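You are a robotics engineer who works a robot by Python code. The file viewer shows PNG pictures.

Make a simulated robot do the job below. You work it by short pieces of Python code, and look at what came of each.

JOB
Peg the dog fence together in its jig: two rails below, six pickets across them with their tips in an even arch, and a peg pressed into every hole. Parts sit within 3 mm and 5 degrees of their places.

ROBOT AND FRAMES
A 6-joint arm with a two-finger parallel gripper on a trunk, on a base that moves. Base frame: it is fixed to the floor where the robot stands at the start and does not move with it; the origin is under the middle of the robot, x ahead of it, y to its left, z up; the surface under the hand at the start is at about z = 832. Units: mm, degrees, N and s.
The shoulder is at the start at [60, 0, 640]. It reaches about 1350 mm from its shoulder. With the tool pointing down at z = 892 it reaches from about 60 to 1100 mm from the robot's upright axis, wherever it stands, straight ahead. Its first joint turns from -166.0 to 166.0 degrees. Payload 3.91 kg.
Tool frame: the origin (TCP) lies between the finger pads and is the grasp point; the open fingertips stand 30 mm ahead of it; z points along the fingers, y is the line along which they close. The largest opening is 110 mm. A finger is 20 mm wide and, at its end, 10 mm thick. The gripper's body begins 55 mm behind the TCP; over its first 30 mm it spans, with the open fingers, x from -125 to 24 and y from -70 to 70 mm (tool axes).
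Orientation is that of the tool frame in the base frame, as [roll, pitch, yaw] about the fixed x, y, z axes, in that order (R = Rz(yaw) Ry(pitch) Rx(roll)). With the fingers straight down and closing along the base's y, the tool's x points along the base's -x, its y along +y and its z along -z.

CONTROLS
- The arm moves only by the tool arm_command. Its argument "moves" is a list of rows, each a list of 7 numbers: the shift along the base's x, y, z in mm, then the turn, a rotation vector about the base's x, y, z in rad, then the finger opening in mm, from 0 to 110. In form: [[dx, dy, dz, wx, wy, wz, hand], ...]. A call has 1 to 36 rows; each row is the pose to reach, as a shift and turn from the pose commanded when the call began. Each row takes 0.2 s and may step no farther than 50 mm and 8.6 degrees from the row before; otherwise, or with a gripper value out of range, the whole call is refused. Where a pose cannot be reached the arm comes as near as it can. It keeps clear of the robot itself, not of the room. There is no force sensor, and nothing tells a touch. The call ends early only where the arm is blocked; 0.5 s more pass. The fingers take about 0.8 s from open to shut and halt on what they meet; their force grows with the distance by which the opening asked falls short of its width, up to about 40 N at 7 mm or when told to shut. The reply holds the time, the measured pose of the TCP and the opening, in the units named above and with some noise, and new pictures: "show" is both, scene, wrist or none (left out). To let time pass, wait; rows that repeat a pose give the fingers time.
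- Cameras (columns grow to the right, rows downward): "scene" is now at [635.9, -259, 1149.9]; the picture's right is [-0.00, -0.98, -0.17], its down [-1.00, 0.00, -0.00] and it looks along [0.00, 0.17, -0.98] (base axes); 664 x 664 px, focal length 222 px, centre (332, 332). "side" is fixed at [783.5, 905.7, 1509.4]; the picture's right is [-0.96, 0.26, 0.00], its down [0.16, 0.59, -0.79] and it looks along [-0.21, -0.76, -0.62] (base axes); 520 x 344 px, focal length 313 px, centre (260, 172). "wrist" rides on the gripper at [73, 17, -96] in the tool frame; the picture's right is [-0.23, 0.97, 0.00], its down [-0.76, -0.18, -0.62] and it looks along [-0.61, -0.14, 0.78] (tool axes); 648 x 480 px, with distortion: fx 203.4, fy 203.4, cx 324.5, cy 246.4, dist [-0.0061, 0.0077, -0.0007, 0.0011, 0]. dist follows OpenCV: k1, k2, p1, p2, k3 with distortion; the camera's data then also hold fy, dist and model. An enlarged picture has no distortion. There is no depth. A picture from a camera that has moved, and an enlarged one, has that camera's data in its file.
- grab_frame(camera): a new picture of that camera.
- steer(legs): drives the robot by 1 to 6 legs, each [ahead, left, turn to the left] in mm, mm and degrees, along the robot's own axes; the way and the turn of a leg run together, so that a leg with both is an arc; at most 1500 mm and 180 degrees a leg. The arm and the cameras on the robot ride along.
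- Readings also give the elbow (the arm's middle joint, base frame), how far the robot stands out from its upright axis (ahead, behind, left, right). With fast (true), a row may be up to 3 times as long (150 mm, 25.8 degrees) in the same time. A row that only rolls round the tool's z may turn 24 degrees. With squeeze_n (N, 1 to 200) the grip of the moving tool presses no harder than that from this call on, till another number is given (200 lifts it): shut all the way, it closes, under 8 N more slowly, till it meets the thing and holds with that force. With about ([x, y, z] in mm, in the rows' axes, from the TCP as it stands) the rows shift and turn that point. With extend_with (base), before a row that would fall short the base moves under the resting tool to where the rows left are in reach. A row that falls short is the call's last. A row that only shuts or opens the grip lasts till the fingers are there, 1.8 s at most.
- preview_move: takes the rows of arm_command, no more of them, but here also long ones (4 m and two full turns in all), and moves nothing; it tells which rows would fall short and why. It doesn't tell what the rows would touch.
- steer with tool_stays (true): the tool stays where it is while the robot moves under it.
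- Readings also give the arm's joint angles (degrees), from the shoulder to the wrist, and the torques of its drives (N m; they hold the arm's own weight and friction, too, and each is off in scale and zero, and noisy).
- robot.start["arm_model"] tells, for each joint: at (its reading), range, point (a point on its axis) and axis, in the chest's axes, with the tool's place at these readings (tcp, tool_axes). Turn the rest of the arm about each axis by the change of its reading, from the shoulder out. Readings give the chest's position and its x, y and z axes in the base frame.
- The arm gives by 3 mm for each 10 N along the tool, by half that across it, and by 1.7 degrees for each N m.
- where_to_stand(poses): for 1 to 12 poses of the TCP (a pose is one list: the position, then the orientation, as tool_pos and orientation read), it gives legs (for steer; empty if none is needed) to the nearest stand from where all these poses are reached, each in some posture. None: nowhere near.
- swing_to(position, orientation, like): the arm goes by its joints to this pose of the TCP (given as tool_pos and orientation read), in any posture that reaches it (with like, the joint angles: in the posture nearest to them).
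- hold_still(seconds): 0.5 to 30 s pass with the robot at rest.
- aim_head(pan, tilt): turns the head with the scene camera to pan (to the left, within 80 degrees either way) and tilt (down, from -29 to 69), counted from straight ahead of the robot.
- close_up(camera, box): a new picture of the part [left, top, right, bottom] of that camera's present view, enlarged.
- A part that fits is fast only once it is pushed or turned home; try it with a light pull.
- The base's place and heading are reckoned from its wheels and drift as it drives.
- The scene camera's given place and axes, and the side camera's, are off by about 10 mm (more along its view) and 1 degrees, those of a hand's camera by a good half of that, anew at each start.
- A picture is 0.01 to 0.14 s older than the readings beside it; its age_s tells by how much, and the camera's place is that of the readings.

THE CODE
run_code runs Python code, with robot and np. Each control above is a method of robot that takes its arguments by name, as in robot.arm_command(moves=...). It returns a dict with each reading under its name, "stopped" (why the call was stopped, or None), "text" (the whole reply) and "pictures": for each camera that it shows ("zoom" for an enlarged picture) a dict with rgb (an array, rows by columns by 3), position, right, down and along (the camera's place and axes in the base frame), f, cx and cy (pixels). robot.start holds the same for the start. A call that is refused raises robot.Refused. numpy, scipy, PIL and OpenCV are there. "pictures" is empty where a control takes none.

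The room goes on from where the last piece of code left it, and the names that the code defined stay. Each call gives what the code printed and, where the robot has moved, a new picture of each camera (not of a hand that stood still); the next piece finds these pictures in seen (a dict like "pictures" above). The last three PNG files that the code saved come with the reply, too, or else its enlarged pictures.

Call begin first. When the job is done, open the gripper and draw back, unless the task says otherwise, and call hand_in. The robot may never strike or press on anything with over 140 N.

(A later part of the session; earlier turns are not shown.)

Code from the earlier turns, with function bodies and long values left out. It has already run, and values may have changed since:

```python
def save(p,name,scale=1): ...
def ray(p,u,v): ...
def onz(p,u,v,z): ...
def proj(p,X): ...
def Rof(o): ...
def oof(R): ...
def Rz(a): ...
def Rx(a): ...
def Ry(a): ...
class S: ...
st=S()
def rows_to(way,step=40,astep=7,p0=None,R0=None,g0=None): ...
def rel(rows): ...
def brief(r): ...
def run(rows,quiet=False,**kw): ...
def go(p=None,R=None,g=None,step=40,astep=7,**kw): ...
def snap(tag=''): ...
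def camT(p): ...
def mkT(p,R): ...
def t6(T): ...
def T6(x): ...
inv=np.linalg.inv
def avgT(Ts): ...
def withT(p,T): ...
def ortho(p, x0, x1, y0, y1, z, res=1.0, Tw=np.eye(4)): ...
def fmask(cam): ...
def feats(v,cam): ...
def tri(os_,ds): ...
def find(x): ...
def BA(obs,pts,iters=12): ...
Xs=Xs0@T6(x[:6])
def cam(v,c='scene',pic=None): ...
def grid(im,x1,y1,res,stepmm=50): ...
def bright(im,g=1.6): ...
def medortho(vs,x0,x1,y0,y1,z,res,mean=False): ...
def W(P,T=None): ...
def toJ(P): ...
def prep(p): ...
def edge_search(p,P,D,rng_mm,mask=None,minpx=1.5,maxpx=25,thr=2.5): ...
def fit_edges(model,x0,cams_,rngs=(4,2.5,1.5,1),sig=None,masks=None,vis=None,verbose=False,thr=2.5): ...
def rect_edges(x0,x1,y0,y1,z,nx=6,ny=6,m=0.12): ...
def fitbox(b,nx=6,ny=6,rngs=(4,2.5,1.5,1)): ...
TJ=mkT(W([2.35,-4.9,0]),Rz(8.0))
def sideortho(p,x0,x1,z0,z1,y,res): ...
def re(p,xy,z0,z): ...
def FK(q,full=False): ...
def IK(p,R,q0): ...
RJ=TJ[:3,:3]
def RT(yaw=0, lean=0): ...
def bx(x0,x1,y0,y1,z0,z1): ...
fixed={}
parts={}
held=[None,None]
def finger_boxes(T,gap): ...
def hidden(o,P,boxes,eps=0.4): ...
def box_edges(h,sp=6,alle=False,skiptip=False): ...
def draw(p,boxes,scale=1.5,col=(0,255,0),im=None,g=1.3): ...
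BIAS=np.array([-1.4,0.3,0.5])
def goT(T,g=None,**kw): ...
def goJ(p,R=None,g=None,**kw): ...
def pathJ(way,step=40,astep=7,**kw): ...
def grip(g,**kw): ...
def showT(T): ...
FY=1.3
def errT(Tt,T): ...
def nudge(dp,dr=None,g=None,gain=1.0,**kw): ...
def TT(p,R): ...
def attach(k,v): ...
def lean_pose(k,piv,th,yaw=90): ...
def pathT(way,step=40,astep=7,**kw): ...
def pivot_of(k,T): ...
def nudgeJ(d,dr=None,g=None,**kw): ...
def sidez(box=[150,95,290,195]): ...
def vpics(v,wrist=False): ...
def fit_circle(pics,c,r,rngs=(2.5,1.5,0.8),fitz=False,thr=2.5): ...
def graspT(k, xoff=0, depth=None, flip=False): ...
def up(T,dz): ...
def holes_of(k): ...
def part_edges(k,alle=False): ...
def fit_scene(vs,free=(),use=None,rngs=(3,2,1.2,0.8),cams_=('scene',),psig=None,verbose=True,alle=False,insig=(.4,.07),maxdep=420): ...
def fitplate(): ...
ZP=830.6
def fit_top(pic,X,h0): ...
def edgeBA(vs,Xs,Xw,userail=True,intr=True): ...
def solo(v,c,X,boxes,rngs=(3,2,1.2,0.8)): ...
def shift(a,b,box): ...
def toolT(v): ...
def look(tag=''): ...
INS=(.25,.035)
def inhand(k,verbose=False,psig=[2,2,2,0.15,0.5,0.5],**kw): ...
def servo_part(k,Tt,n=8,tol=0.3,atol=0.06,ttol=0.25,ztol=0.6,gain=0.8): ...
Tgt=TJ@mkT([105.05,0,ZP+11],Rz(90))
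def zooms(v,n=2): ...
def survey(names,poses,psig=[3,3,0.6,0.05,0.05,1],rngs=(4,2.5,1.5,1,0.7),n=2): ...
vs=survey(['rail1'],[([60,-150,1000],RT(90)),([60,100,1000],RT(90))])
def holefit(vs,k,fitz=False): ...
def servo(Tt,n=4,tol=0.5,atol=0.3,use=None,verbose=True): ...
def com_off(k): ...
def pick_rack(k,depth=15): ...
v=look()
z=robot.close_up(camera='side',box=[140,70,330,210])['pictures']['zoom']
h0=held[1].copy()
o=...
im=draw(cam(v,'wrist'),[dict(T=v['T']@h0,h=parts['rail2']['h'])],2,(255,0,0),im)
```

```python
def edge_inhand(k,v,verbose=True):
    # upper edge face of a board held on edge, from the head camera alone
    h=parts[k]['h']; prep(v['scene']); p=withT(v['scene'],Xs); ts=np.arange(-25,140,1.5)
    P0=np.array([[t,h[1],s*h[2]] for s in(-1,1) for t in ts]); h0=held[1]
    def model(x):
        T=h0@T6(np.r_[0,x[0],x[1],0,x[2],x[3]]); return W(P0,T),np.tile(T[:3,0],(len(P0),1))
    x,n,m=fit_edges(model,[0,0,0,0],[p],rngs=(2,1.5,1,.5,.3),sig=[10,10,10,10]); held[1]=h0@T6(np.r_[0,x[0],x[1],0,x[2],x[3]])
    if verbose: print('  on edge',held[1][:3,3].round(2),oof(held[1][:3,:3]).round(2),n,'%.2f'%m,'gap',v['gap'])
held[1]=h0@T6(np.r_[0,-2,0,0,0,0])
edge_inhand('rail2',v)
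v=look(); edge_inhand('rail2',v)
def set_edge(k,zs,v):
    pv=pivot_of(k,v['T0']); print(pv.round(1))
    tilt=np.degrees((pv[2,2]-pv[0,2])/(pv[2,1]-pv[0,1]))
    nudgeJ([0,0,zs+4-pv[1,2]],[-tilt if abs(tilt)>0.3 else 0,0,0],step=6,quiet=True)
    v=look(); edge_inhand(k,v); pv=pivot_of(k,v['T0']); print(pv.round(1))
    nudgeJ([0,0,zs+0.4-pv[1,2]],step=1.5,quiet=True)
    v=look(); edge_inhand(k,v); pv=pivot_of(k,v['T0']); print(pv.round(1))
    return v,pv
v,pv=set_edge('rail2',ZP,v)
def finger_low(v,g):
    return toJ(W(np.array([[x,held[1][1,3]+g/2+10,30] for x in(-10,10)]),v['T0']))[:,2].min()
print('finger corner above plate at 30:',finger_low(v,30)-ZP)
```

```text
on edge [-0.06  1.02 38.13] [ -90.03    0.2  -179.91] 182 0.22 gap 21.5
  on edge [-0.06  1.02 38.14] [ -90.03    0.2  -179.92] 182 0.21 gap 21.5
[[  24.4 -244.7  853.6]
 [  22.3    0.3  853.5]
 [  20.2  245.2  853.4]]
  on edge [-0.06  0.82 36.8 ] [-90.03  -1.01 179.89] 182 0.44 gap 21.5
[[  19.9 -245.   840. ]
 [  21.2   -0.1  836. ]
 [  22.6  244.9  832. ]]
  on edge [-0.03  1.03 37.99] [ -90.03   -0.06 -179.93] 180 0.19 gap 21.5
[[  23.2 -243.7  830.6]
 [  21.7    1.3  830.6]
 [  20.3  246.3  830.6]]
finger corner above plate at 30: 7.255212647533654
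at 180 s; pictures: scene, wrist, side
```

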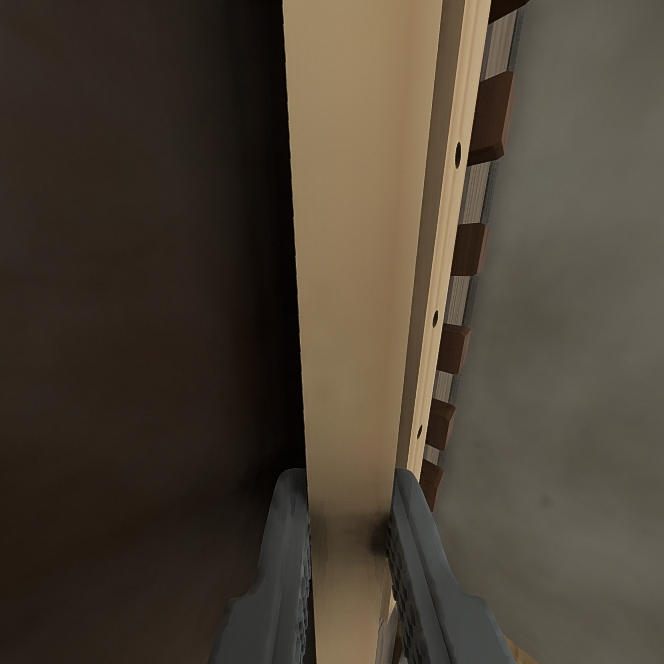

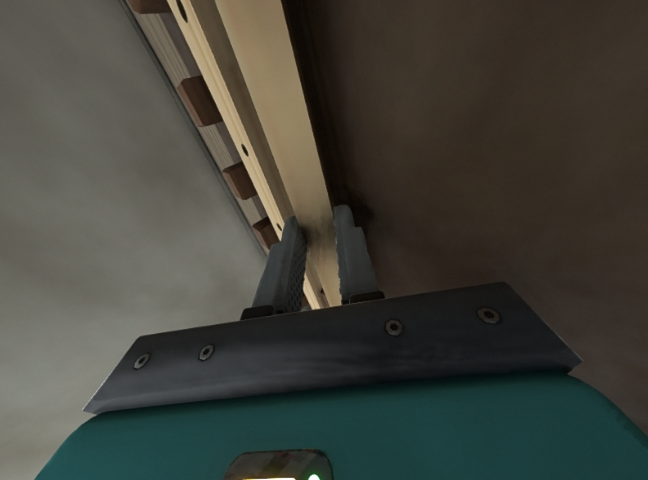

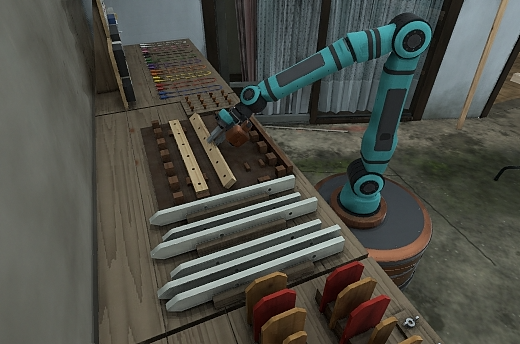

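```python
grip(32)
nudgeJ([-6,0,-4],step=1.5,quiet=True); nudgeJ([-12,0,0],step=1.5,quiet=True); nudgeJ([-12,0,0],step=4)
held[0]=None
parts['rail2']['T']=TJ@mkT([1.7,1.3,ZP+11],Rz(90.3))
nudgeJ([-10,0,60],step=15,quiet=True)
pathJ([([-10,0,990],RT(90,-25),None),([0,0,1020],RT(90),54)],step=20,astep=4)
vs=survey(['rail2','rail1'],[([0,0,1020],RT(90))],psig=[8,8,0.5,0.05,0.05,2],rngs=(5,3,2,1.2,0.8))
save(draw(cam(vs[-1]),list(parts.values()),1.5),'a.png')
```

```text
t=181.4 pos [688.9, -105.8, 876.4] ori [-129.9, 0.0, -81.7] gap 32.8 J [15.3, -5.7, 0.0, 124.7, 54.4, 22.3, -157.9] T [0.16, -24.59, 2.36, -27.78, 0.07, -0.17, 0.17] stop None
t=185.6 pos [658.8, -110.4, 872.4] ori [-130.0, 0.2, -81.6] gap 32.5 J [16.8, -8.2, 0.0, 127.5, 56.1, 23.2, -160.5] T [-0.07, -21.02, 2.17, -27.16, -0.01, 0.01, 0.13] stop None
t=190.2 pos [702.4, -104.4, 1019.2] ori [179.9, 0.1, -82.0] gap 54.3 J [9.2, 4.9, 0.0, 89.8, 0.1, 85.1, -107.2] T [-0.65, -40.31, 2.14, -28.38, -0.39, 0.26, 0.14] stop None
  rail2 xyz [  1.78   3.01 841.8 ] rpy [-0.   -0.01 90.39] d [ 1.71 -0.09  0.2  -0.   -0.01  0.09] sd [0.09 0.06 0.09 0.05 0.03 0.02]
  rail1 xyz [104.43   0.27 841.71] rpy [-0.01 -0.   89.99] d [-0.    0.05  0.05 -0.    0.   -0.  ] sd [0.09 0.08 0.11 0.05 0.03 0.03]
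  n 2198 med 0.40 tool xyz [  -1.45    1.07 1019.94] rpy [179.92   0.02 -90.02] corr [-0.1   0.51  0.09 -0.02 -0.01  0.01]
at 191 s; pictures: scene, wrist, side, a.png
```

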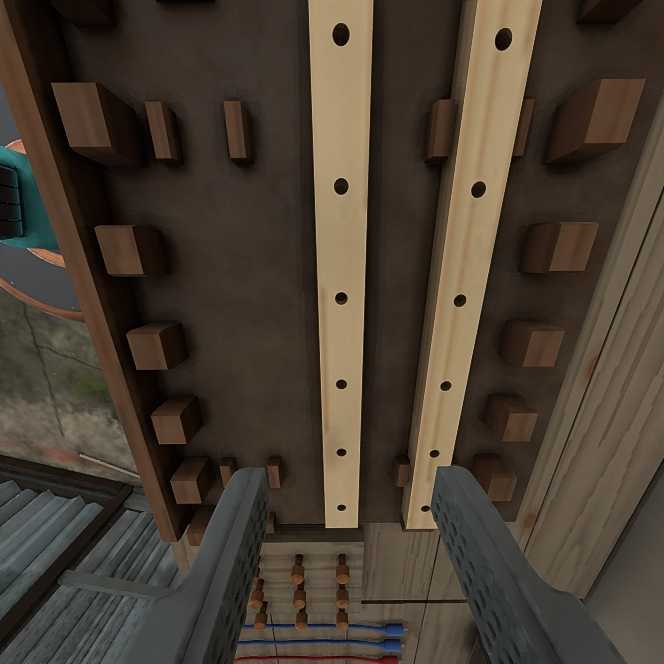

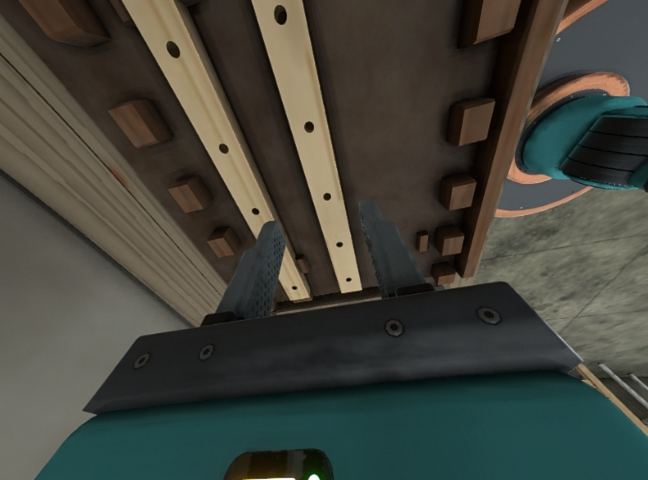

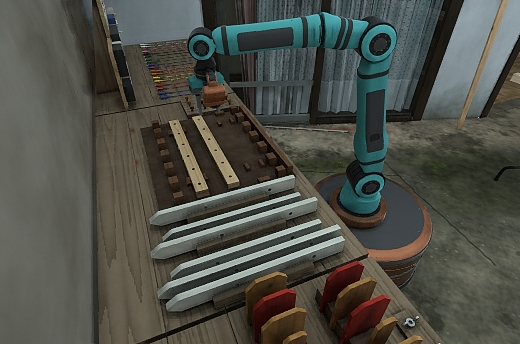

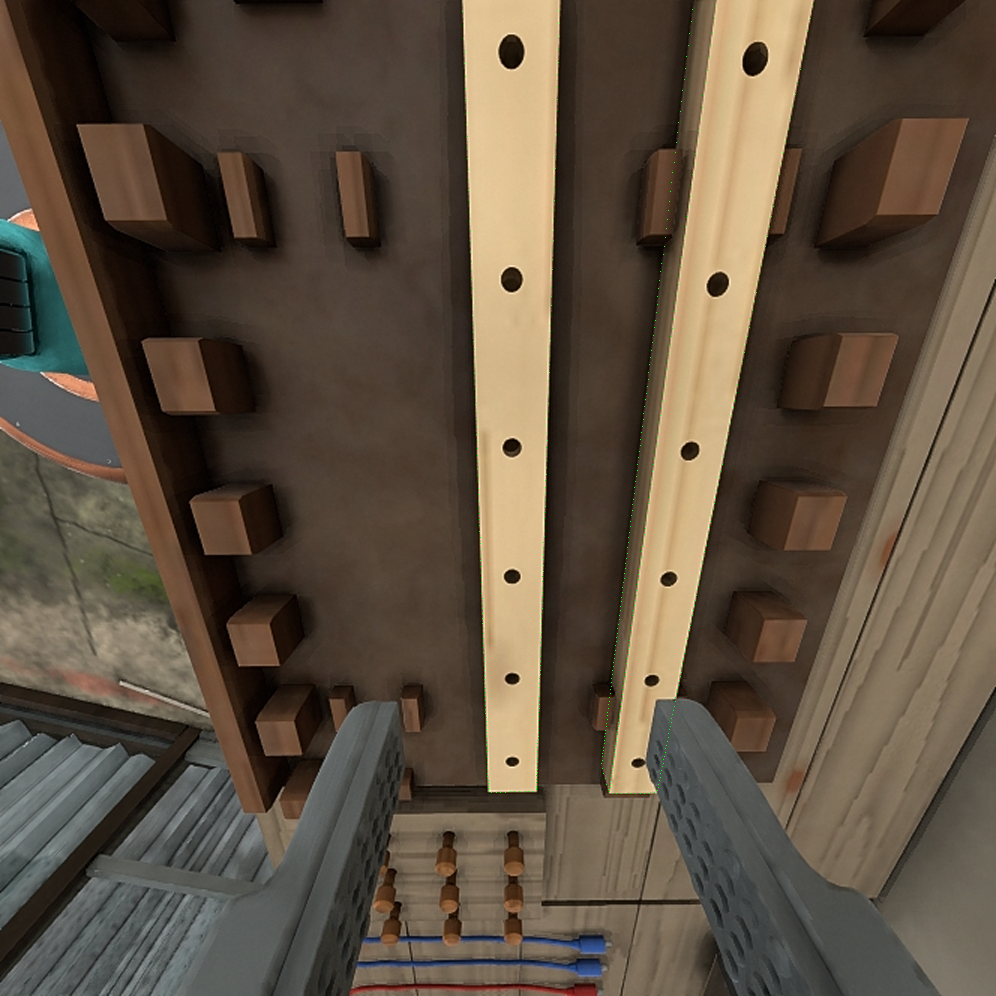

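```python
def FYof(yaw): return -0.6+1.9*np.cos(np.radians(yaw))
def graspT(k,xoff=0,depth=3):
    b=parts[k]; A=inv(TJ)@b['T']; yaw=np.degrees(np.arctan2(A[1,0],A[0,0])); c=toJ(W([xoff,0,0],b['T']))
    R=RT(yaw); z=c[2]-b['h'][2]+30+depth
    return mkT(W([c[0],c[1],z])-R@np.array([0,FYof(yaw),0]),R)
def grab_flat(k,xoff=0,depth=3,lift=32):
    G=graspT(k,xoff,depth); g=2*parts[k]['h'][1]+13
    pathT([(up(G,40),g)],step=25,astep=5,quiet=True)
    servo(up(G,40),n=2,tol=0.8)
    nudge([0,0,-40],step=8,quiet=True)
    servo(G,n=2,tol=0.7)
    r=grip(0); assert abs(r['finger_gap']-2*parts[k]['h'][1])<2
    v=look(); o=fit_scene([v],free=[k],psig=[1,2,0.5,0.1,0.1,0.5],insig=INS); parts[k]['T']=o[k]; attach(k,v)
    if lift:
        nudge([0,0,lift],step=6,quiet=True); inhand(k); print('  in hand',held[1][:3,3].round(2),oof(held[1][:3,:3]).round(2))
grab_flat('rail2')
Tgt=TJ@mkT([-105.2,0.2,ZP+11],Rz(90))
pathT([(up(Tgt,32)@inv(held[1]),None)],step=15)
v=servo_part('rail2',up(Tgt,32),n=2,tol=0.6,atol=0.15)
nudge([0,0,-15],step=5)
v=servo_part('rail2',up(Tgt,17),n=3,tol=0.6,atol=0.15)
nudge([0,0,-15],step=3)
v=servo_part('rail2',up(Tgt,2),n=8,tol=0.25)
```

```text
err [ 0.89 -0.41 -0.05] [-0.04 -0.17 -0.08]
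   err [0.04 0.11 0.19] [-0.04 -0.17 -0.08]
   err [ 0.91 -0.15 -0.48] [-0.04 -0.18 -0.09]
   err [-0.57 -0.14 -0.04] [-0.03 -0.17 -0.09]
t=198.4 pos [704.8, -102.4, 862.9] ori [179.8, 0.1, -81.5] gap 39.3 J [9.0, 7.3, 0.0, 103.4, 0.1, 69.3, -107.5] T [0.17, -42.2, 2.49, -27.11, -0.3, 0.36, 0.0] stop None
  rail2 xyz [  2.32   2.72 841.61] rpy [ 0.    0.02 90.4 ] d [-0.29 -0.54 -0.2   0.    0.02  0.01] sd [0.29 0.24 0.15 0.1  0.07 0.08]
  n 86 med 0.20 tool xyz [  1.78   3.03 863.55] rpy [179.82   0.06 -89.52] corr [-0.02  0.11  0.21 -0.01 -0.01  0.  ]
  in hand [ 0.35 -0.62 21.95] [ 179.82   -0.1  -179.92]
t=203.2 pos [598.0, -118.0, 895.1] ori [179.8, 0.2, -81.9] gap 39.3 J [12.5, -3.0, 0.0, 111.7, 0.1, 71.4, -110.6] T [-0.62, -31.14, 2.62, -28.71, -0.37, 0.35, 0.1] stop None
   err [ 1.3  -0.69 -0.39] [-0.01  0.04  0.02] | hand [ 0.35 -0.6  21.95] [ 179.83   -0.09 -179.93]
   err [-0.21  0.07  0.02] [-0.01  0.04  0.02] | hand [ 0.35 -0.6  21.95] [ 179.83   -0.09 -179.92]
t=206.1 pos [598.9, -118.1, 880.3] ori [179.8, 0.2, -81.9] gap 39.3 J [12.6, -2.5, 0.0, 112.8, 0.2, 69.8, -110.7] T [0.18, -30.35, 2.51, -28.83, -0.25, 0.24, 0.04] stop None
   err [0.1  0.34 0.01] [0.   0.03 0.02] | hand [ 0.35 -0.6  21.95] [ 179.83   -0.09 -179.92]
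t=208.0 pos [599.8, -119.5, 865.0] ori [179.8, 0.2, -81.8] gap 39.3 J [12.5, -2.0, 0.0, 113.9, 0.2, 68.1, -110.7] T [-0.77, -32.07, 2.41, -28.55, -0.38, 0.26, 0.07] stop None
   err [-0.99  0.3  -0.12] [-0.01  0.02  0.02] | hand [ 0.35 -0.6  21.95] [ 179.84   -0.09 -179.93]
   err [-0.11 -0.22 -0.25] [0.09 0.02 0.  ] | hand [ 0.34 -0.6  21.95] [ 179.84   -0.07 -179.95]
at 210 s; pictures: scene, wrist, side
```

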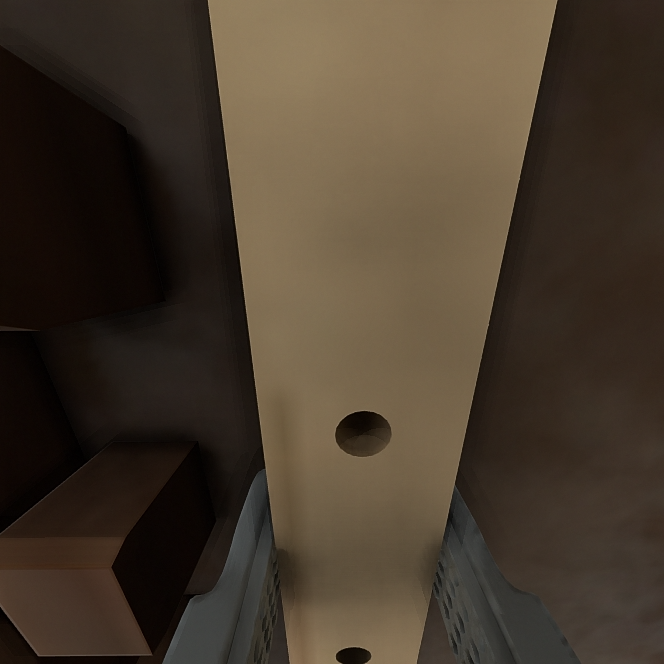

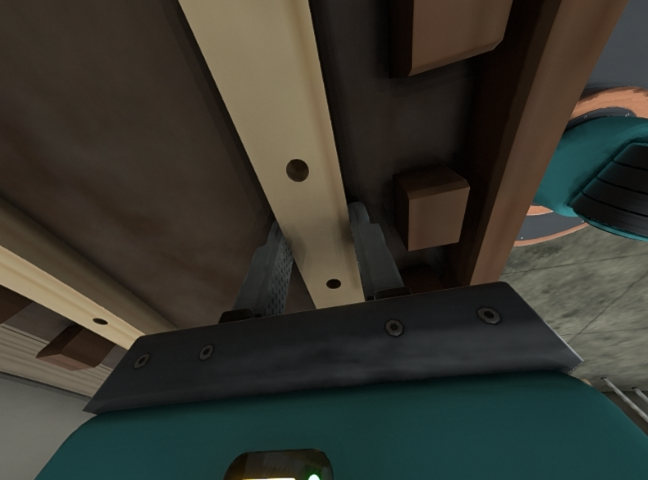

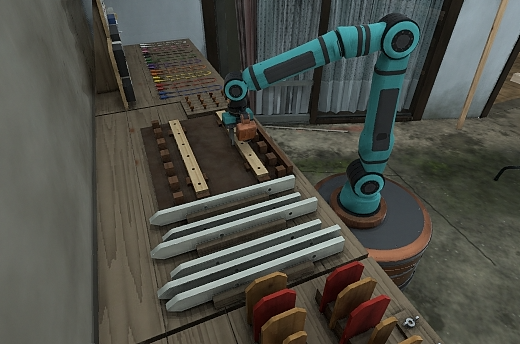

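```python
nudge([0,0,-2.3],step=0.7)
v=inhand('rail2'); print(showT(parts['rail2']['T']))
grip(52); held[0]=None
parts['rail2']['T']=Tgt.copy()
nudge([0,0,45],step=10)
vs=survey(['rail1','rail2'],[([0,100,1000],RT(90)),([0,-150,1000],RT(90))])
goJ([-80,-310,960],RT(0)); vp=zooms(look(),3)
z=robot.close_up(camera='scene',box=[250,300,560,610])['pictures']['zoom']; save(bright(z['rgb']),'a.png',1.5)
```

```text
t=210.6 pos [598.2, -119.5, 862.7] ori [179.9, 0.1, -81.9] gap 39.3 J [12.5, -2.1, 0.0, 114.2, 0.1, 67.8, -110.6] T [-0.98, -30.28, 2.46, -26.5, -0.54, 0.55, 0.31] stop None
xyz [-105.09    0.25  841.93] rpy [-0.05  0.03 90.  ]
t=212.0 pos [598.7, -118.1, 863.5] ori [179.8, 0.2, -81.9] gap 52.4 J [12.5, -2.1, 0.0, 114.2, 0.1, 67.9, -110.6] T [0.31, -29.0, 2.73, -26.64, -0.2, 0.25, 0.09] stop None
t=213.5 pos [598.7, -117.8, 907.2] ori [179.8, 0.2, -81.9] gap 52.4 J [12.5, -3.2, 0.0, 110.6, 0.1, 72.7, -110.6] T [0.28, -28.52, 2.02, -28.13, -0.29, 0.39, 0.08] stop None
  rail1 xyz [104.48   0.26 841.65] rpy [-0.01 -0.01 90.01] d [-0.01 -0.04 -0.06 -0.   -0.    0.01] sd [0.06 0.07 0.09 0.05 0.03 0.02]
  rail2 xyz [-105.52    0.3   841.77] rpy [ 0.01  0.01 90.  ] d [ 0.1   0.32  0.17  0.01  0.01 -0.  ] sd [0.06 0.07 0.09 0.05 0.03 0.02]
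  n 3599 med 0.37 tool xyz [  -1.07 -149.85 1001.35] rpy [179.83   0.13 -89.97] corr [-0.04  0.48  0.11 -0.02 -0.    0.01]
t=222.5 pos [666.9, -421.6, 959.0] ori [179.7, -0.1, -172.1] gap 52.4 J [34.9, 13.9, 0.0, 84.6, 0.2, 81.5, -42.9] T [-0.23, -52.82, 2.47, -28.36, -0.34, 0.07, 0.13] stop None
at 223 s; pictures: scene, wrist, side, a.png
```

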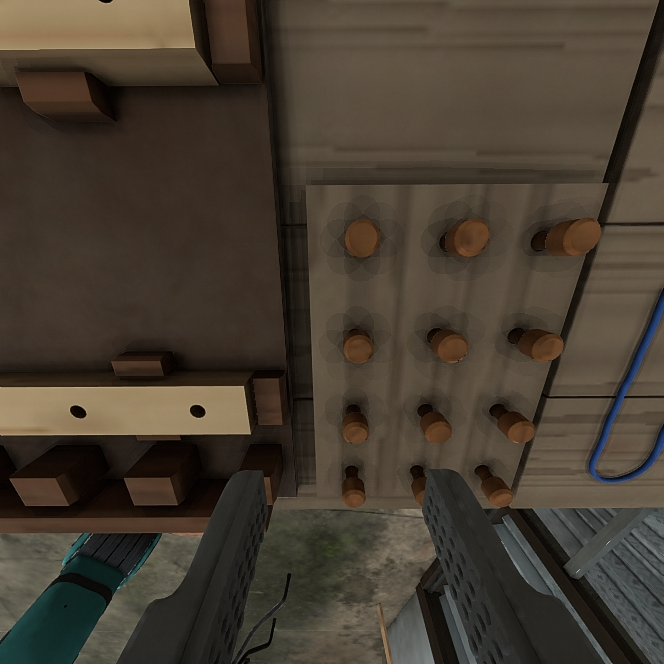

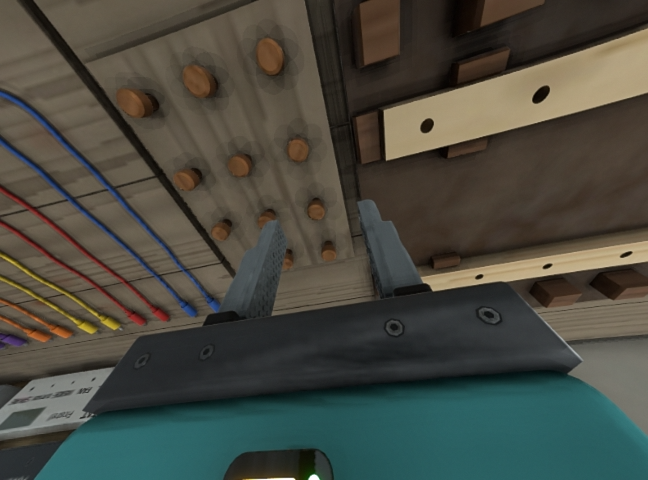

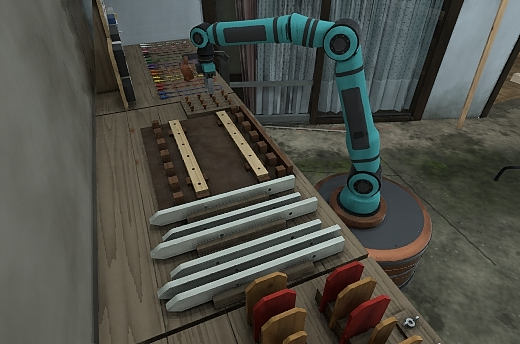

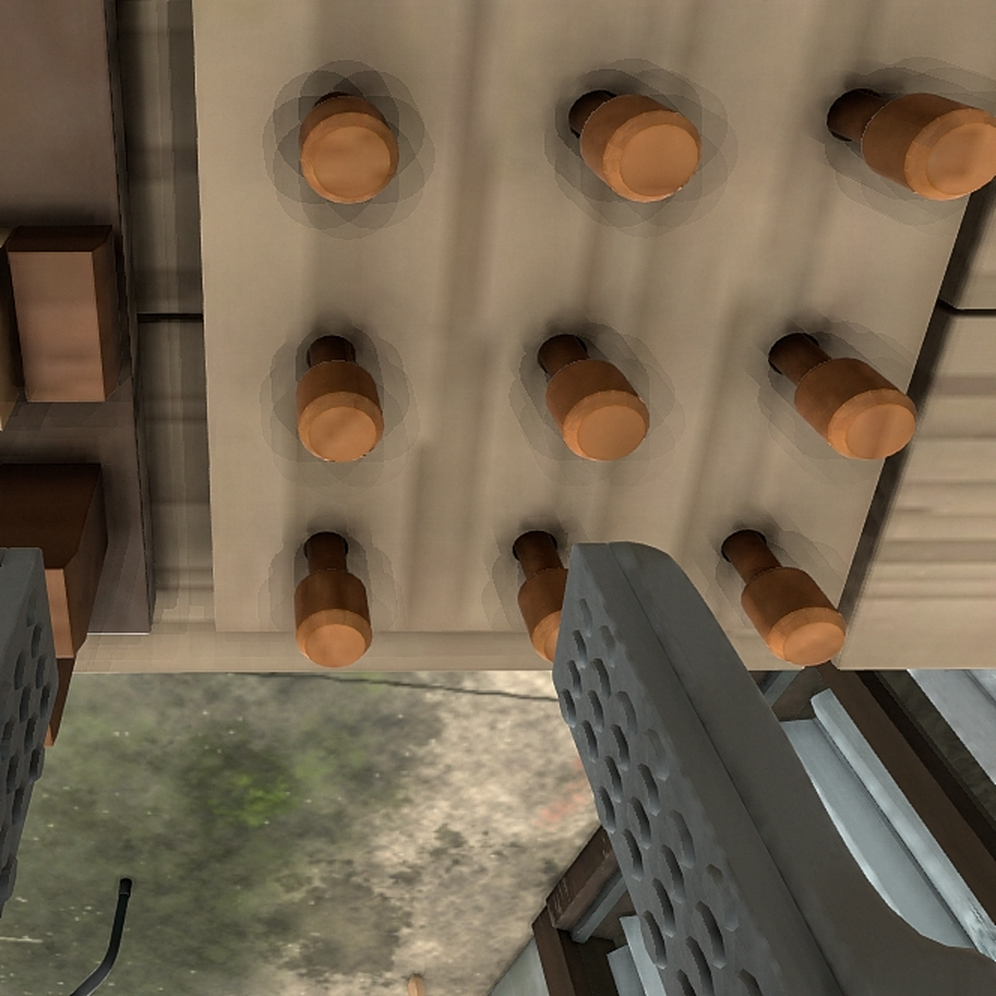

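```python
def edge_inhand(k,v,verbose=True):
    h=parts[k]['h']; prep(v['scene']); p=withT(v['scene'],Xs); ts=np.arange(-25,140,1.5)
    P0=np.array([[t,h[1],s*h[2]] for s in(-1,1) for t in ts]); h0=held[1]
    def model(x):
        T=h0@T6(np.r_[0,x[0],x[1],0,x[2],x[3]]); return W(P0,T),np.tile(T[:3,0],(len(P0),1))
    res=[fit_edges(model,[0,0,0,0],[p],rngs=rg,sig=[10,10,10,10]) for rg in[(2,1.5,1,.5,.3),(0.6,.5,.3),(1,.5,.3)]]
    x,n,m=min(res,key=lambda o:o[2]+max(0,170-o[1])*0.01); held[1]=h0@T6(np.r_[0,x[0],x[1],0,x[2],x[3]])
    if verbose: print('  on edge',held[1][:3,3].round(2),oof(held[1][:3,:3]).round(2),n,'%.2f'%m,'gap',v['gap'])
def to_lean(k,piv,th):
    edge_inhand(k,st.v)
    pathJ([([20,250,1005],RT(0),None),([20,0,1005],RT(90),None)],step=25,astep=4,quiet=True)
    edge_inhand(k,look())
    pathT([(lean_pose(k,[piv[0],piv[1],935],t),None) for t in np.linspace(0,th,6)[1:]],step=15,astep=3,quiet=True)
    edge_inhand(k,look())
    pathT([(lean_pose(k,[piv[0],piv[1],piv[2]+25],th),None)],step=12)
    v=look(); edge_inhand(k,v); print(pivot_of(k,v['T0']).round(1))
    z=robot.close_up(camera='side',box=[140,70,330,210])['pictures']['zoom']; save(z,'a.png',1.5)
    return v
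goJ([0,0,1020],RT(0),26,quiet=True)
pick_rack('short1',20)
v=to_lean('short1',[50,0,ZP],45)
```

```text
t=230.7 pos [686.3, 293.2, 913.0] ori [180.0, 0.2, -172.0] gap 26.5 J [-25.1, 9.8, 0.0, 95.0, -0.1, 74.8, 17.1] T [-0.07, -47.2, 2.3, -28.01, -0.36, 0.13, 0.04] stop None
   err [-0.31 -0.29 -0.66] [ 0.03  0.1  -0.07]
   err [0.46 0.2  0.23] [ 0.03  0.1  -0.07]
   err [0.39 1.   0.57] [ 0.05  0.1  -0.07]
   err [0.34 0.25 0.04] [ 0.06  0.1  -0.07]
t=235.7 pos [686.0, 294.4, 883.4] ori [-179.9, 0.2, -171.9] gap 15.6 J [-25.2, 10.3, 0.0, 97.6, -0.2, 71.8, 17.2] T [-0.4, -48.49, 2.34, -28.35, -0.41, 0.04, 0.14] stop None
t=239.1 pos [685.3, 293.9, 992.3] ori [-179.9, 0.1, -171.9] gap 0.0 J [-25.3, 9.0, 0.0, 87.7, -0.2, 83.0, 17.2] T [-0.41, -45.17, 2.37, -28.51, -0.4, 0.15, 0.05] stop None
  in hand [ 7.71  0.91 32.61] [ -89.89   -0.08 -179.93] gap 0.0
  on edge [ 7.71  2.78 28.55] [ -89.89   -0.05 -179.94] 125 0.16 gap 0.0
  on edge [ 7.71  2.4  28.74] [ -90.07   -7.71 -177.28] 93 0.36 gap 0.0
  on edge [ 8.03  2.52 31.13] [ -90.08   -5.6  -177.26] 148 0.33 gap 0.0
t=253.4 pos [720.7, -98.7, 900.8] ori [-135.0, 2.3, -76.0] gap 0.0 J [14.9, -2.5, 0.0, 117.2, 43.7, 32.3, -148.8] T [-0.13, -29.71, 2.46, -27.68, 0.14, -0.11, 0.1] stop None
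  on edge [ 8.11  2.25 31.82] [ -90.16   -8.38 -176.53] 154 0.26 gap 0.0
[[  41.8 -194.4  859.3]
 [  49.7   -1.   855.4]
 [  57.7  192.3  851.5]]
at 254 s; pictures: scene, wrist, side, pick.png, a.png
```

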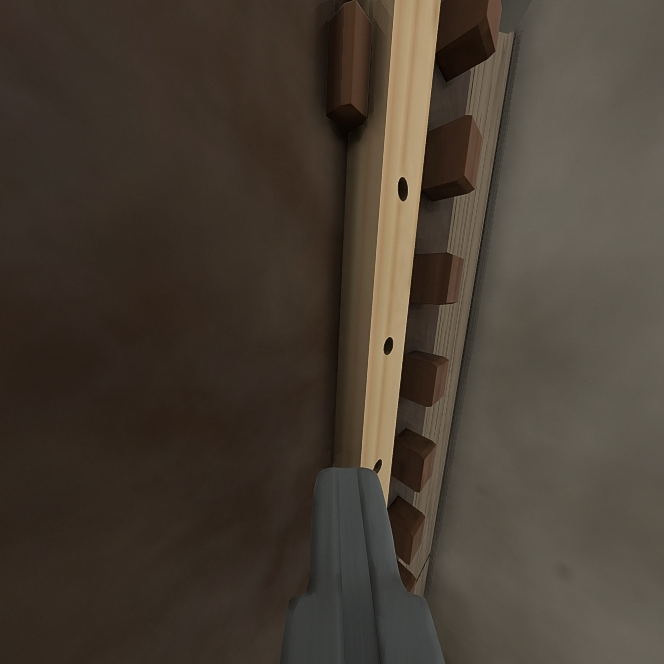

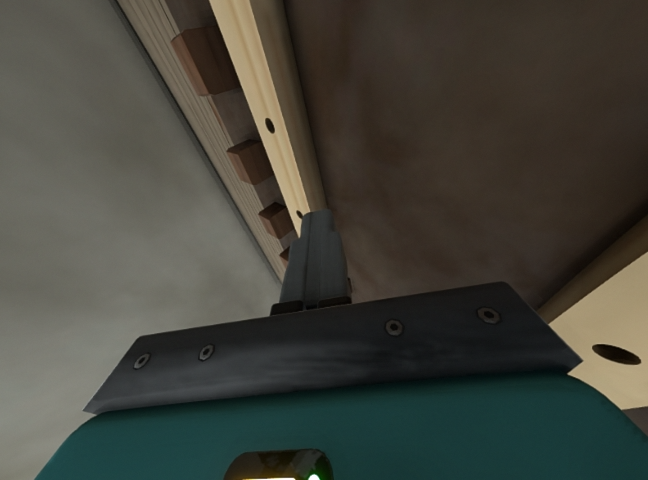

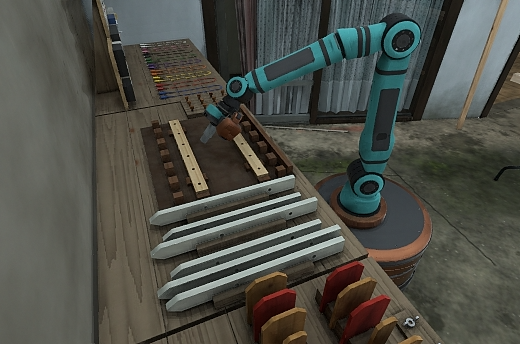

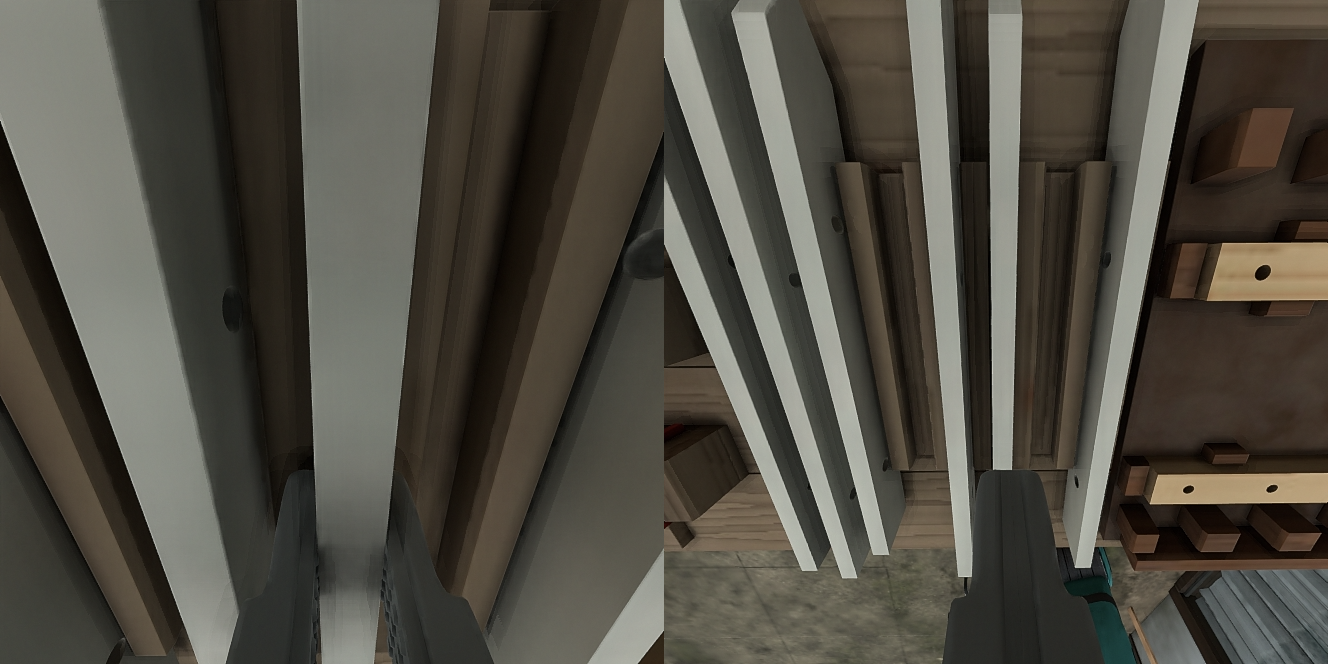

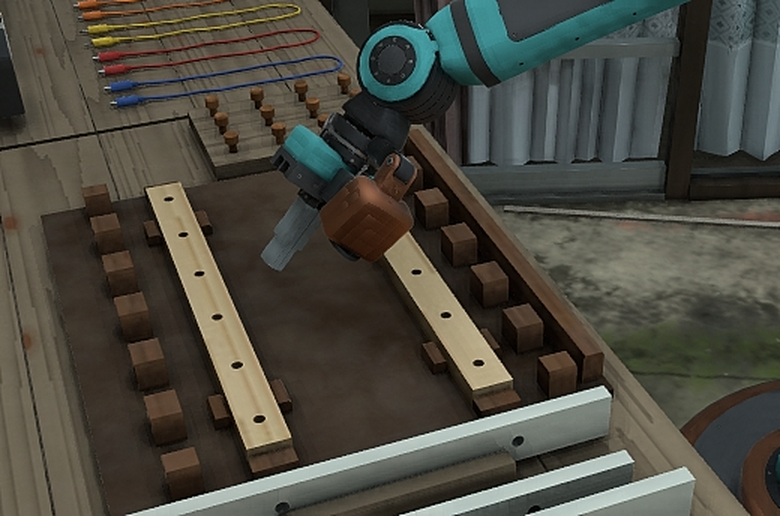

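```python
held[0]=None
nudgeJ([0,0,60],step=15,quiet=True)
pathJ([([10,0,1000],RT(90,-22),26),([0,0,1020],RT(90),26),([30,395,1000],RT(0),26)],step=25,astep=4)
v=zooms(look())
o=fit_scene([v],free=['short1'],psig=[5,2,3,2,1,1],insig=INS,rngs=(4,2,1.2,0.8))
print(showT(parts['short1']['T']))
z=robot.close_up(camera='side',box=[130,160,370,330])['pictures']['zoom']; save(z,'a.png',2)
```

```text
t=263.3 pos [679.1, 292.8, 1000.6] ori [-179.9, 0.2, -172.0] gap 26.1 J [-25.3, 8.1, 0.0, 88.0, -0.2, 83.5, 17.3] T [-0.04, -45.19, 2.26, -27.94, -0.3, 0.2, 0.03] stop None
  short1 xyz [ 31.07 397.34 850.09] rpy [89.97 -0.01 -0.09] d [ 0.   -0.01 -0.19 -0.03 -0.09  0.01] sd [5.   2.   0.76 1.94 0.08 1.  ]
  n 2239 med 0.45 tool xyz [  30.69  395.52 1000.3 ] rpy [-179.99    0.17 -179.95] corr [ 0.25 -0.16 -0.28 -0.09 -0.02  0.  ]
xyz [ 31.07 397.15 850.1 ] rpy [90.  0.  0.]
at 264 s; pictures: scene, wrist, side, a.png
```

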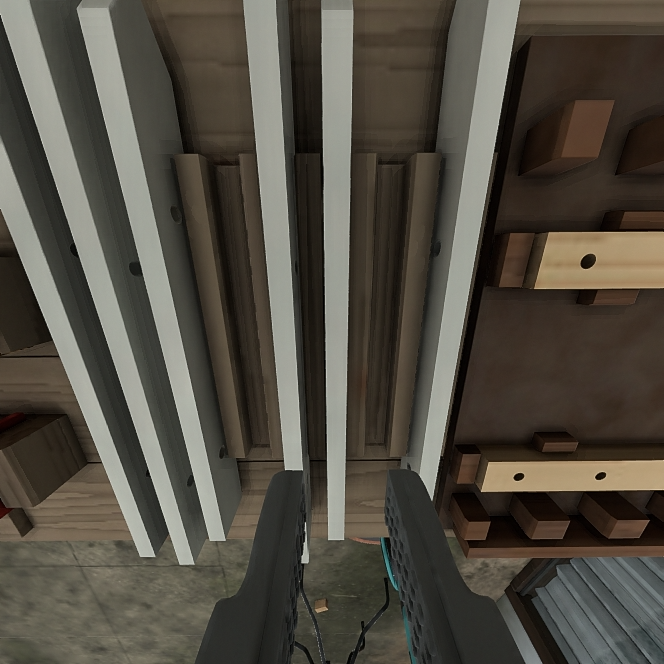

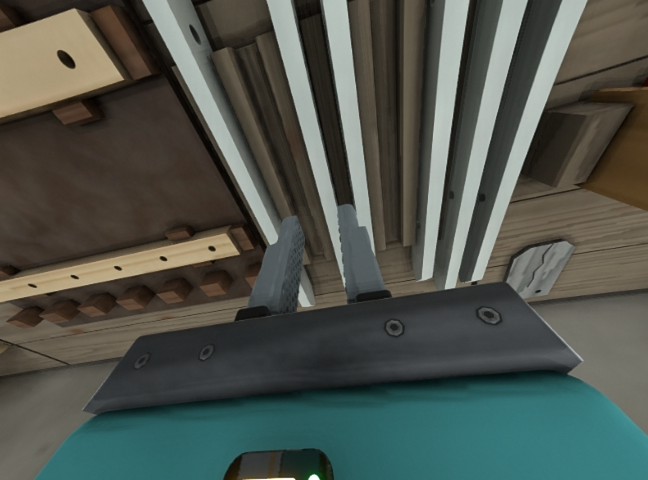

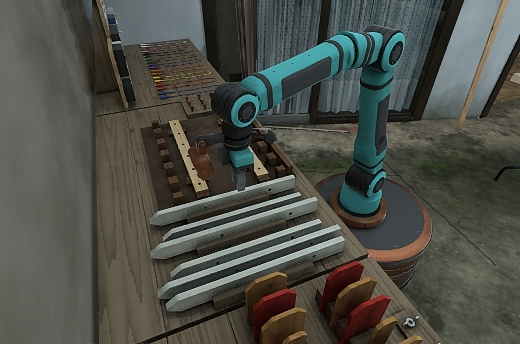

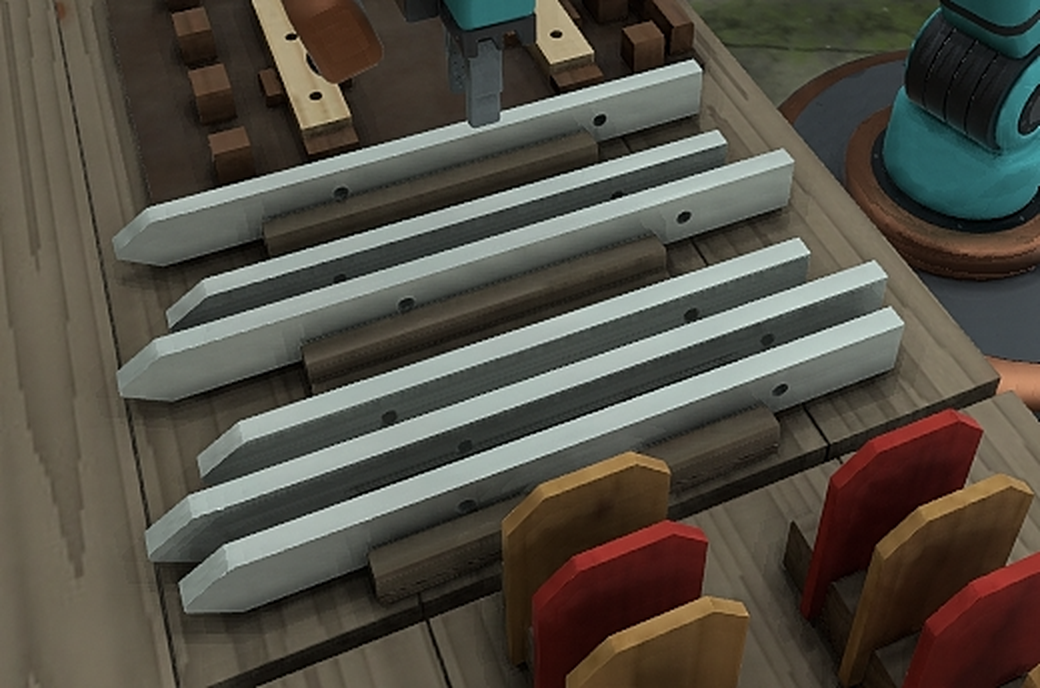

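```python
k='short1'; parts[k]['T']=o[k]
b=parts[k]; c=toJ(W([com_off(k),0,0],b['T'])); top=c[2]+b['h'][1]; g=26; depth=22
G=TT([c[0],c[1]-FY,top+30-depth],RT(0))
pathT([(up(G,30),g)],step=25); servo(up(G,30),n=3,tol=0.7)
nudge([0,0,-30],step=8,quiet=True); v=servo(G,n=2,tol=0.6)
r=grip(0); r=robot.hold_still(seconds=1.0); print(brief(r))
v=look(); fit_scene([v],use=[j for j in parts if j!=k],insig=INS,verbose=False); attach(k,v); print(held[1][:3,3]); edge_inhand(k,v)
for dz in(1.5,1.5,2,3):
    nudge([0,0,dz],step=1.5); v=look(); edge_inhand(k,v); print('     tool',showT(v['T0']),'cmd',toJ(st.p+BIAS).round(2))
    if held[1][2,3]>34: break
```

```text
t=265.1 pos [686.4, 291.9, 910.8] ori [-179.9, 0.2, -172.0] gap 26.1 J [-25.2, 9.7, 0.0, 95.3, -0.2, 74.5, 17.2] T [0.05, -47.42, 2.53, -27.79, -0.36, 0.08, 0.04] stop None
   err [ 0.24  0.07 -0.05] [ 0.07  0.16 -0.05]
   err [ 0.13  0.11 -0.42] [ 0.09  0.15 -0.05]
t=268.0 pos [685.5, 293.2, 881.1] ori [-179.9, 0.2, -172.0] gap 15.6 J [-25.1, 10.3, 0.0, 97.7, -0.2, 71.5, 17.2] T [-0.14, -46.08, 2.42, -27.77, -0.43, 0.11, 0.08] stop None
t=269.0 pos [685.4, 293.9, 881.1] ori [-179.9, 0.3, -172.0] gap 15.5 J [-25.2, 10.3, 0.0, 97.7, -0.2, 71.4, 17.3] T [0.33, -44.35, 2.47, -26.93, -0.26, 0.85, 0.07] stop None
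[ 8.033  1.304 30.791]
  on edge [ 8.03  1.32 30.63] [ -89.92   -0.29 -179.96] 182 0.16 gap 15.5
t=269.9 pos [685.5, 293.5, 881.1] ori [-179.9, 0.3, -172.0] gap 15.5 J [-25.2, 10.3, 0.0, 97.7, -0.2, 71.4, 17.2] T [0.32, -47.01, 2.16, -28.01, -0.4, -0.04, 0.06] stop None
  on edge [ 8.03  1.27 30.62] [ -89.92   -0.28 -179.95] 182 0.14 gap 15.5
     tool xyz [ 39.16 395.79 881.08] rpy [-179.87    0.18 -179.92] cmd [ 39.07 396.03 882.09]
t=270.9 pos [686.9, 292.6, 882.7] ori [-179.9, 0.2, -172.0] gap 15.5 J [-25.2, 10.4, 0.0, 97.5, -0.2, 71.8, 17.2] T [-0.6, -49.14, 2.42, -29.29, -0.33, 0.2, 0.0] stop None
  on edge [ 8.03  1.28 30.59] [ -89.92   -0.3  -179.94] 182 0.15 gap 15.5
     tool xyz [ 39.22 396.51 883.11] rpy [-179.86    0.09 -179.94] cmd [ 39.07 396.03 883.59]
t=272.1 pos [685.6, 293.2, 885.0] ori [-179.9, 0.2, -172.0] gap 15.5 J [-25.2, 10.3, 0.0, 97.3, -0.2, 72.0, 17.2] T [-0.35, -48.82, 2.19, -29.31, -0.46, 0.21, 0.08] stop None
  on edge [ 8.03  1.27 30.6 ] [ -89.92   -0.3  -179.95] 182 0.14 gap 15.5
     tool xyz [ 39.18 396.22 885.41] rpy [-179.86    0.09 -179.95] cmd [ 39.07 396.03 885.59]
t=273.2 pos [684.9, 292.1, 887.1] ori [-179.9, 0.2, -172.0] gap 15.5 J [-25.1, 10.2, 0.0, 97.2, -0.2, 72.2, 17.2] T [-0.3, -48.95, 2.43, -29.13, -0.43, 0.19, 0.1] stop None
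  on edge [ 8.03  1.27 30.61] [ -89.92   -0.3  -179.95] 182 0.14 gap 15.5
     tool xyz [ 39.23 395.9  887.52] rpy [-179.85    0.08 -179.95] cmd [ 39.07 396.03 888.59]
at 274 s; pictures: scene, wrist, side
```

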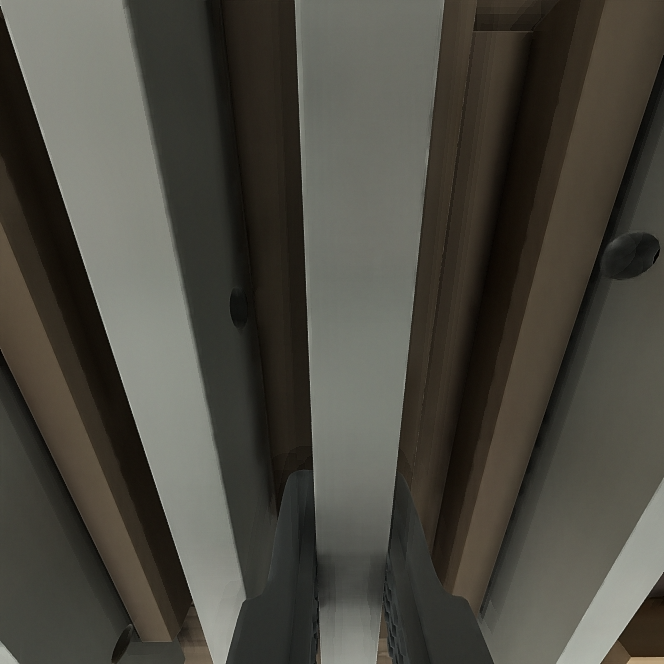

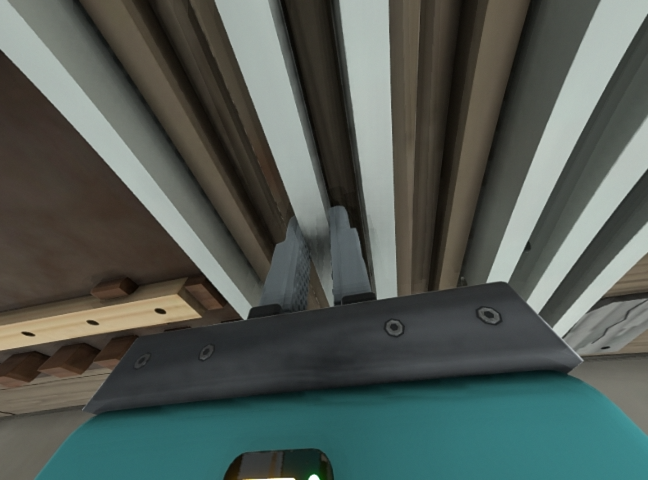

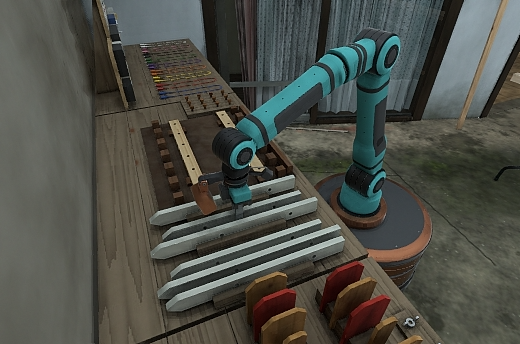

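```python
def check(k,v=None):
    v=look() if v is None else v
    want=2*parts[k]['h'][2]
    assert abs(v['gap']-want)<2,'lost it: gap %s'%v['gap']
    edge_inhand(k,v); return v
for dz in(4,4,5,6,8,12,20,30):
    nudge([0,0,dz],step=4,quiet=True); v=check(k); print('     tool',showT(v['T0']),'cmd',toJ(st.p+BIAS).round(2),v['tq'])
    if held[1][2,3]>33: break
```

```text
on edge [ 8.03  1.28 30.62] [ -89.92   -0.29 -179.95] 182 0.13 gap 15.5
     tool xyz [ 39.07 396.13 892.51] rpy [-179.86    0.09 -179.94] cmd [ 39.07 396.03 892.59] [0.23, -49.2, 2.56, -28.69, -0.39, 0.11, 0.02]
  on edge [ 8.03  1.28 30.61] [ -89.92   -0.3  -179.95] 182 0.13 gap 15.5
     tool xyz [ 39.01 395.73 896.61] rpy [-179.86    0.09 -179.95] cmd [ 39.07 396.03 896.59] [-0.1, -48.46, 2.58, -28.88, -0.42, 0.17, 0.06]
  on edge [ 8.03  1.29 30.57] [ -89.92   -0.33 -179.95] 182 0.14 gap 15.5
     tool xyz [ 39.17 396.11 901.81] rpy [-179.86    0.09 -179.94] cmd [ 39.07 396.03 901.59] [-0.11, -48.45, 1.87, -28.95, -0.46, 0.13, 0.13]
  on edge [ 8.03  1.29 30.58] [ -89.92   -0.32 -179.95] 182 0.16 gap 15.5
     tool xyz [ 39.09 396.33 907.51] rpy [-179.86    0.09 -179.94] cmd [ 39.07 396.03 907.59] [-0.11, -48.7, 2.24, -29.11, -0.51, 0.06, 0.09]
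  on edge [ 8.03  1.28 30.59] [ -89.92   -0.33 -179.95] 182 0.16 gap 15.5
     tool xyz [ 39.22 395.81 915.81] rpy [-179.86    0.09 -179.95] cmd [ 39.07 396.03 915.59] [0.0, -48.04, 2.13, -29.43, -0.42, 0.11, 0.11]
  on edge [ 8.03  1.3  30.59] [ -89.92   -0.32 -179.95] 180 0.14 gap 15.5
     tool xyz [ 39.39 396.29 927.61] rpy [-179.85    0.09 -179.95] cmd [ 39.07 396.03 927.59] [-0.04, -47.65, 2.46, -29.22, -0.48, 0.1, 0.06]
  on edge [ 8.03  1.28 30.6 ] [ -89.92   -0.29 -179.94] 182 0.15 gap 15.5
     tool xyz [ 39.78 395.42 947.01] rpy [-179.86    0.09 -179.95] cmd [ 39.07 396.03 947.59] [-0.67, -47.76, 2.56, -29.59, -0.38, 0.12, 0.12]
  on edge [ 8.03  1.28 30.63] [ -89.92   -0.31 -179.96] 182 0.15 gap 15.5
     tool xyz [ 39.02 395.83 977.82] rpy [-179.85    0.08 -179.95] cmd [ 39.07 396.03 977.59] [-0.5, -47.43, 2.45, -29.06, -0.43, 0.14, 0.07]
at 286 s; pictures: scene, wrist, side
```

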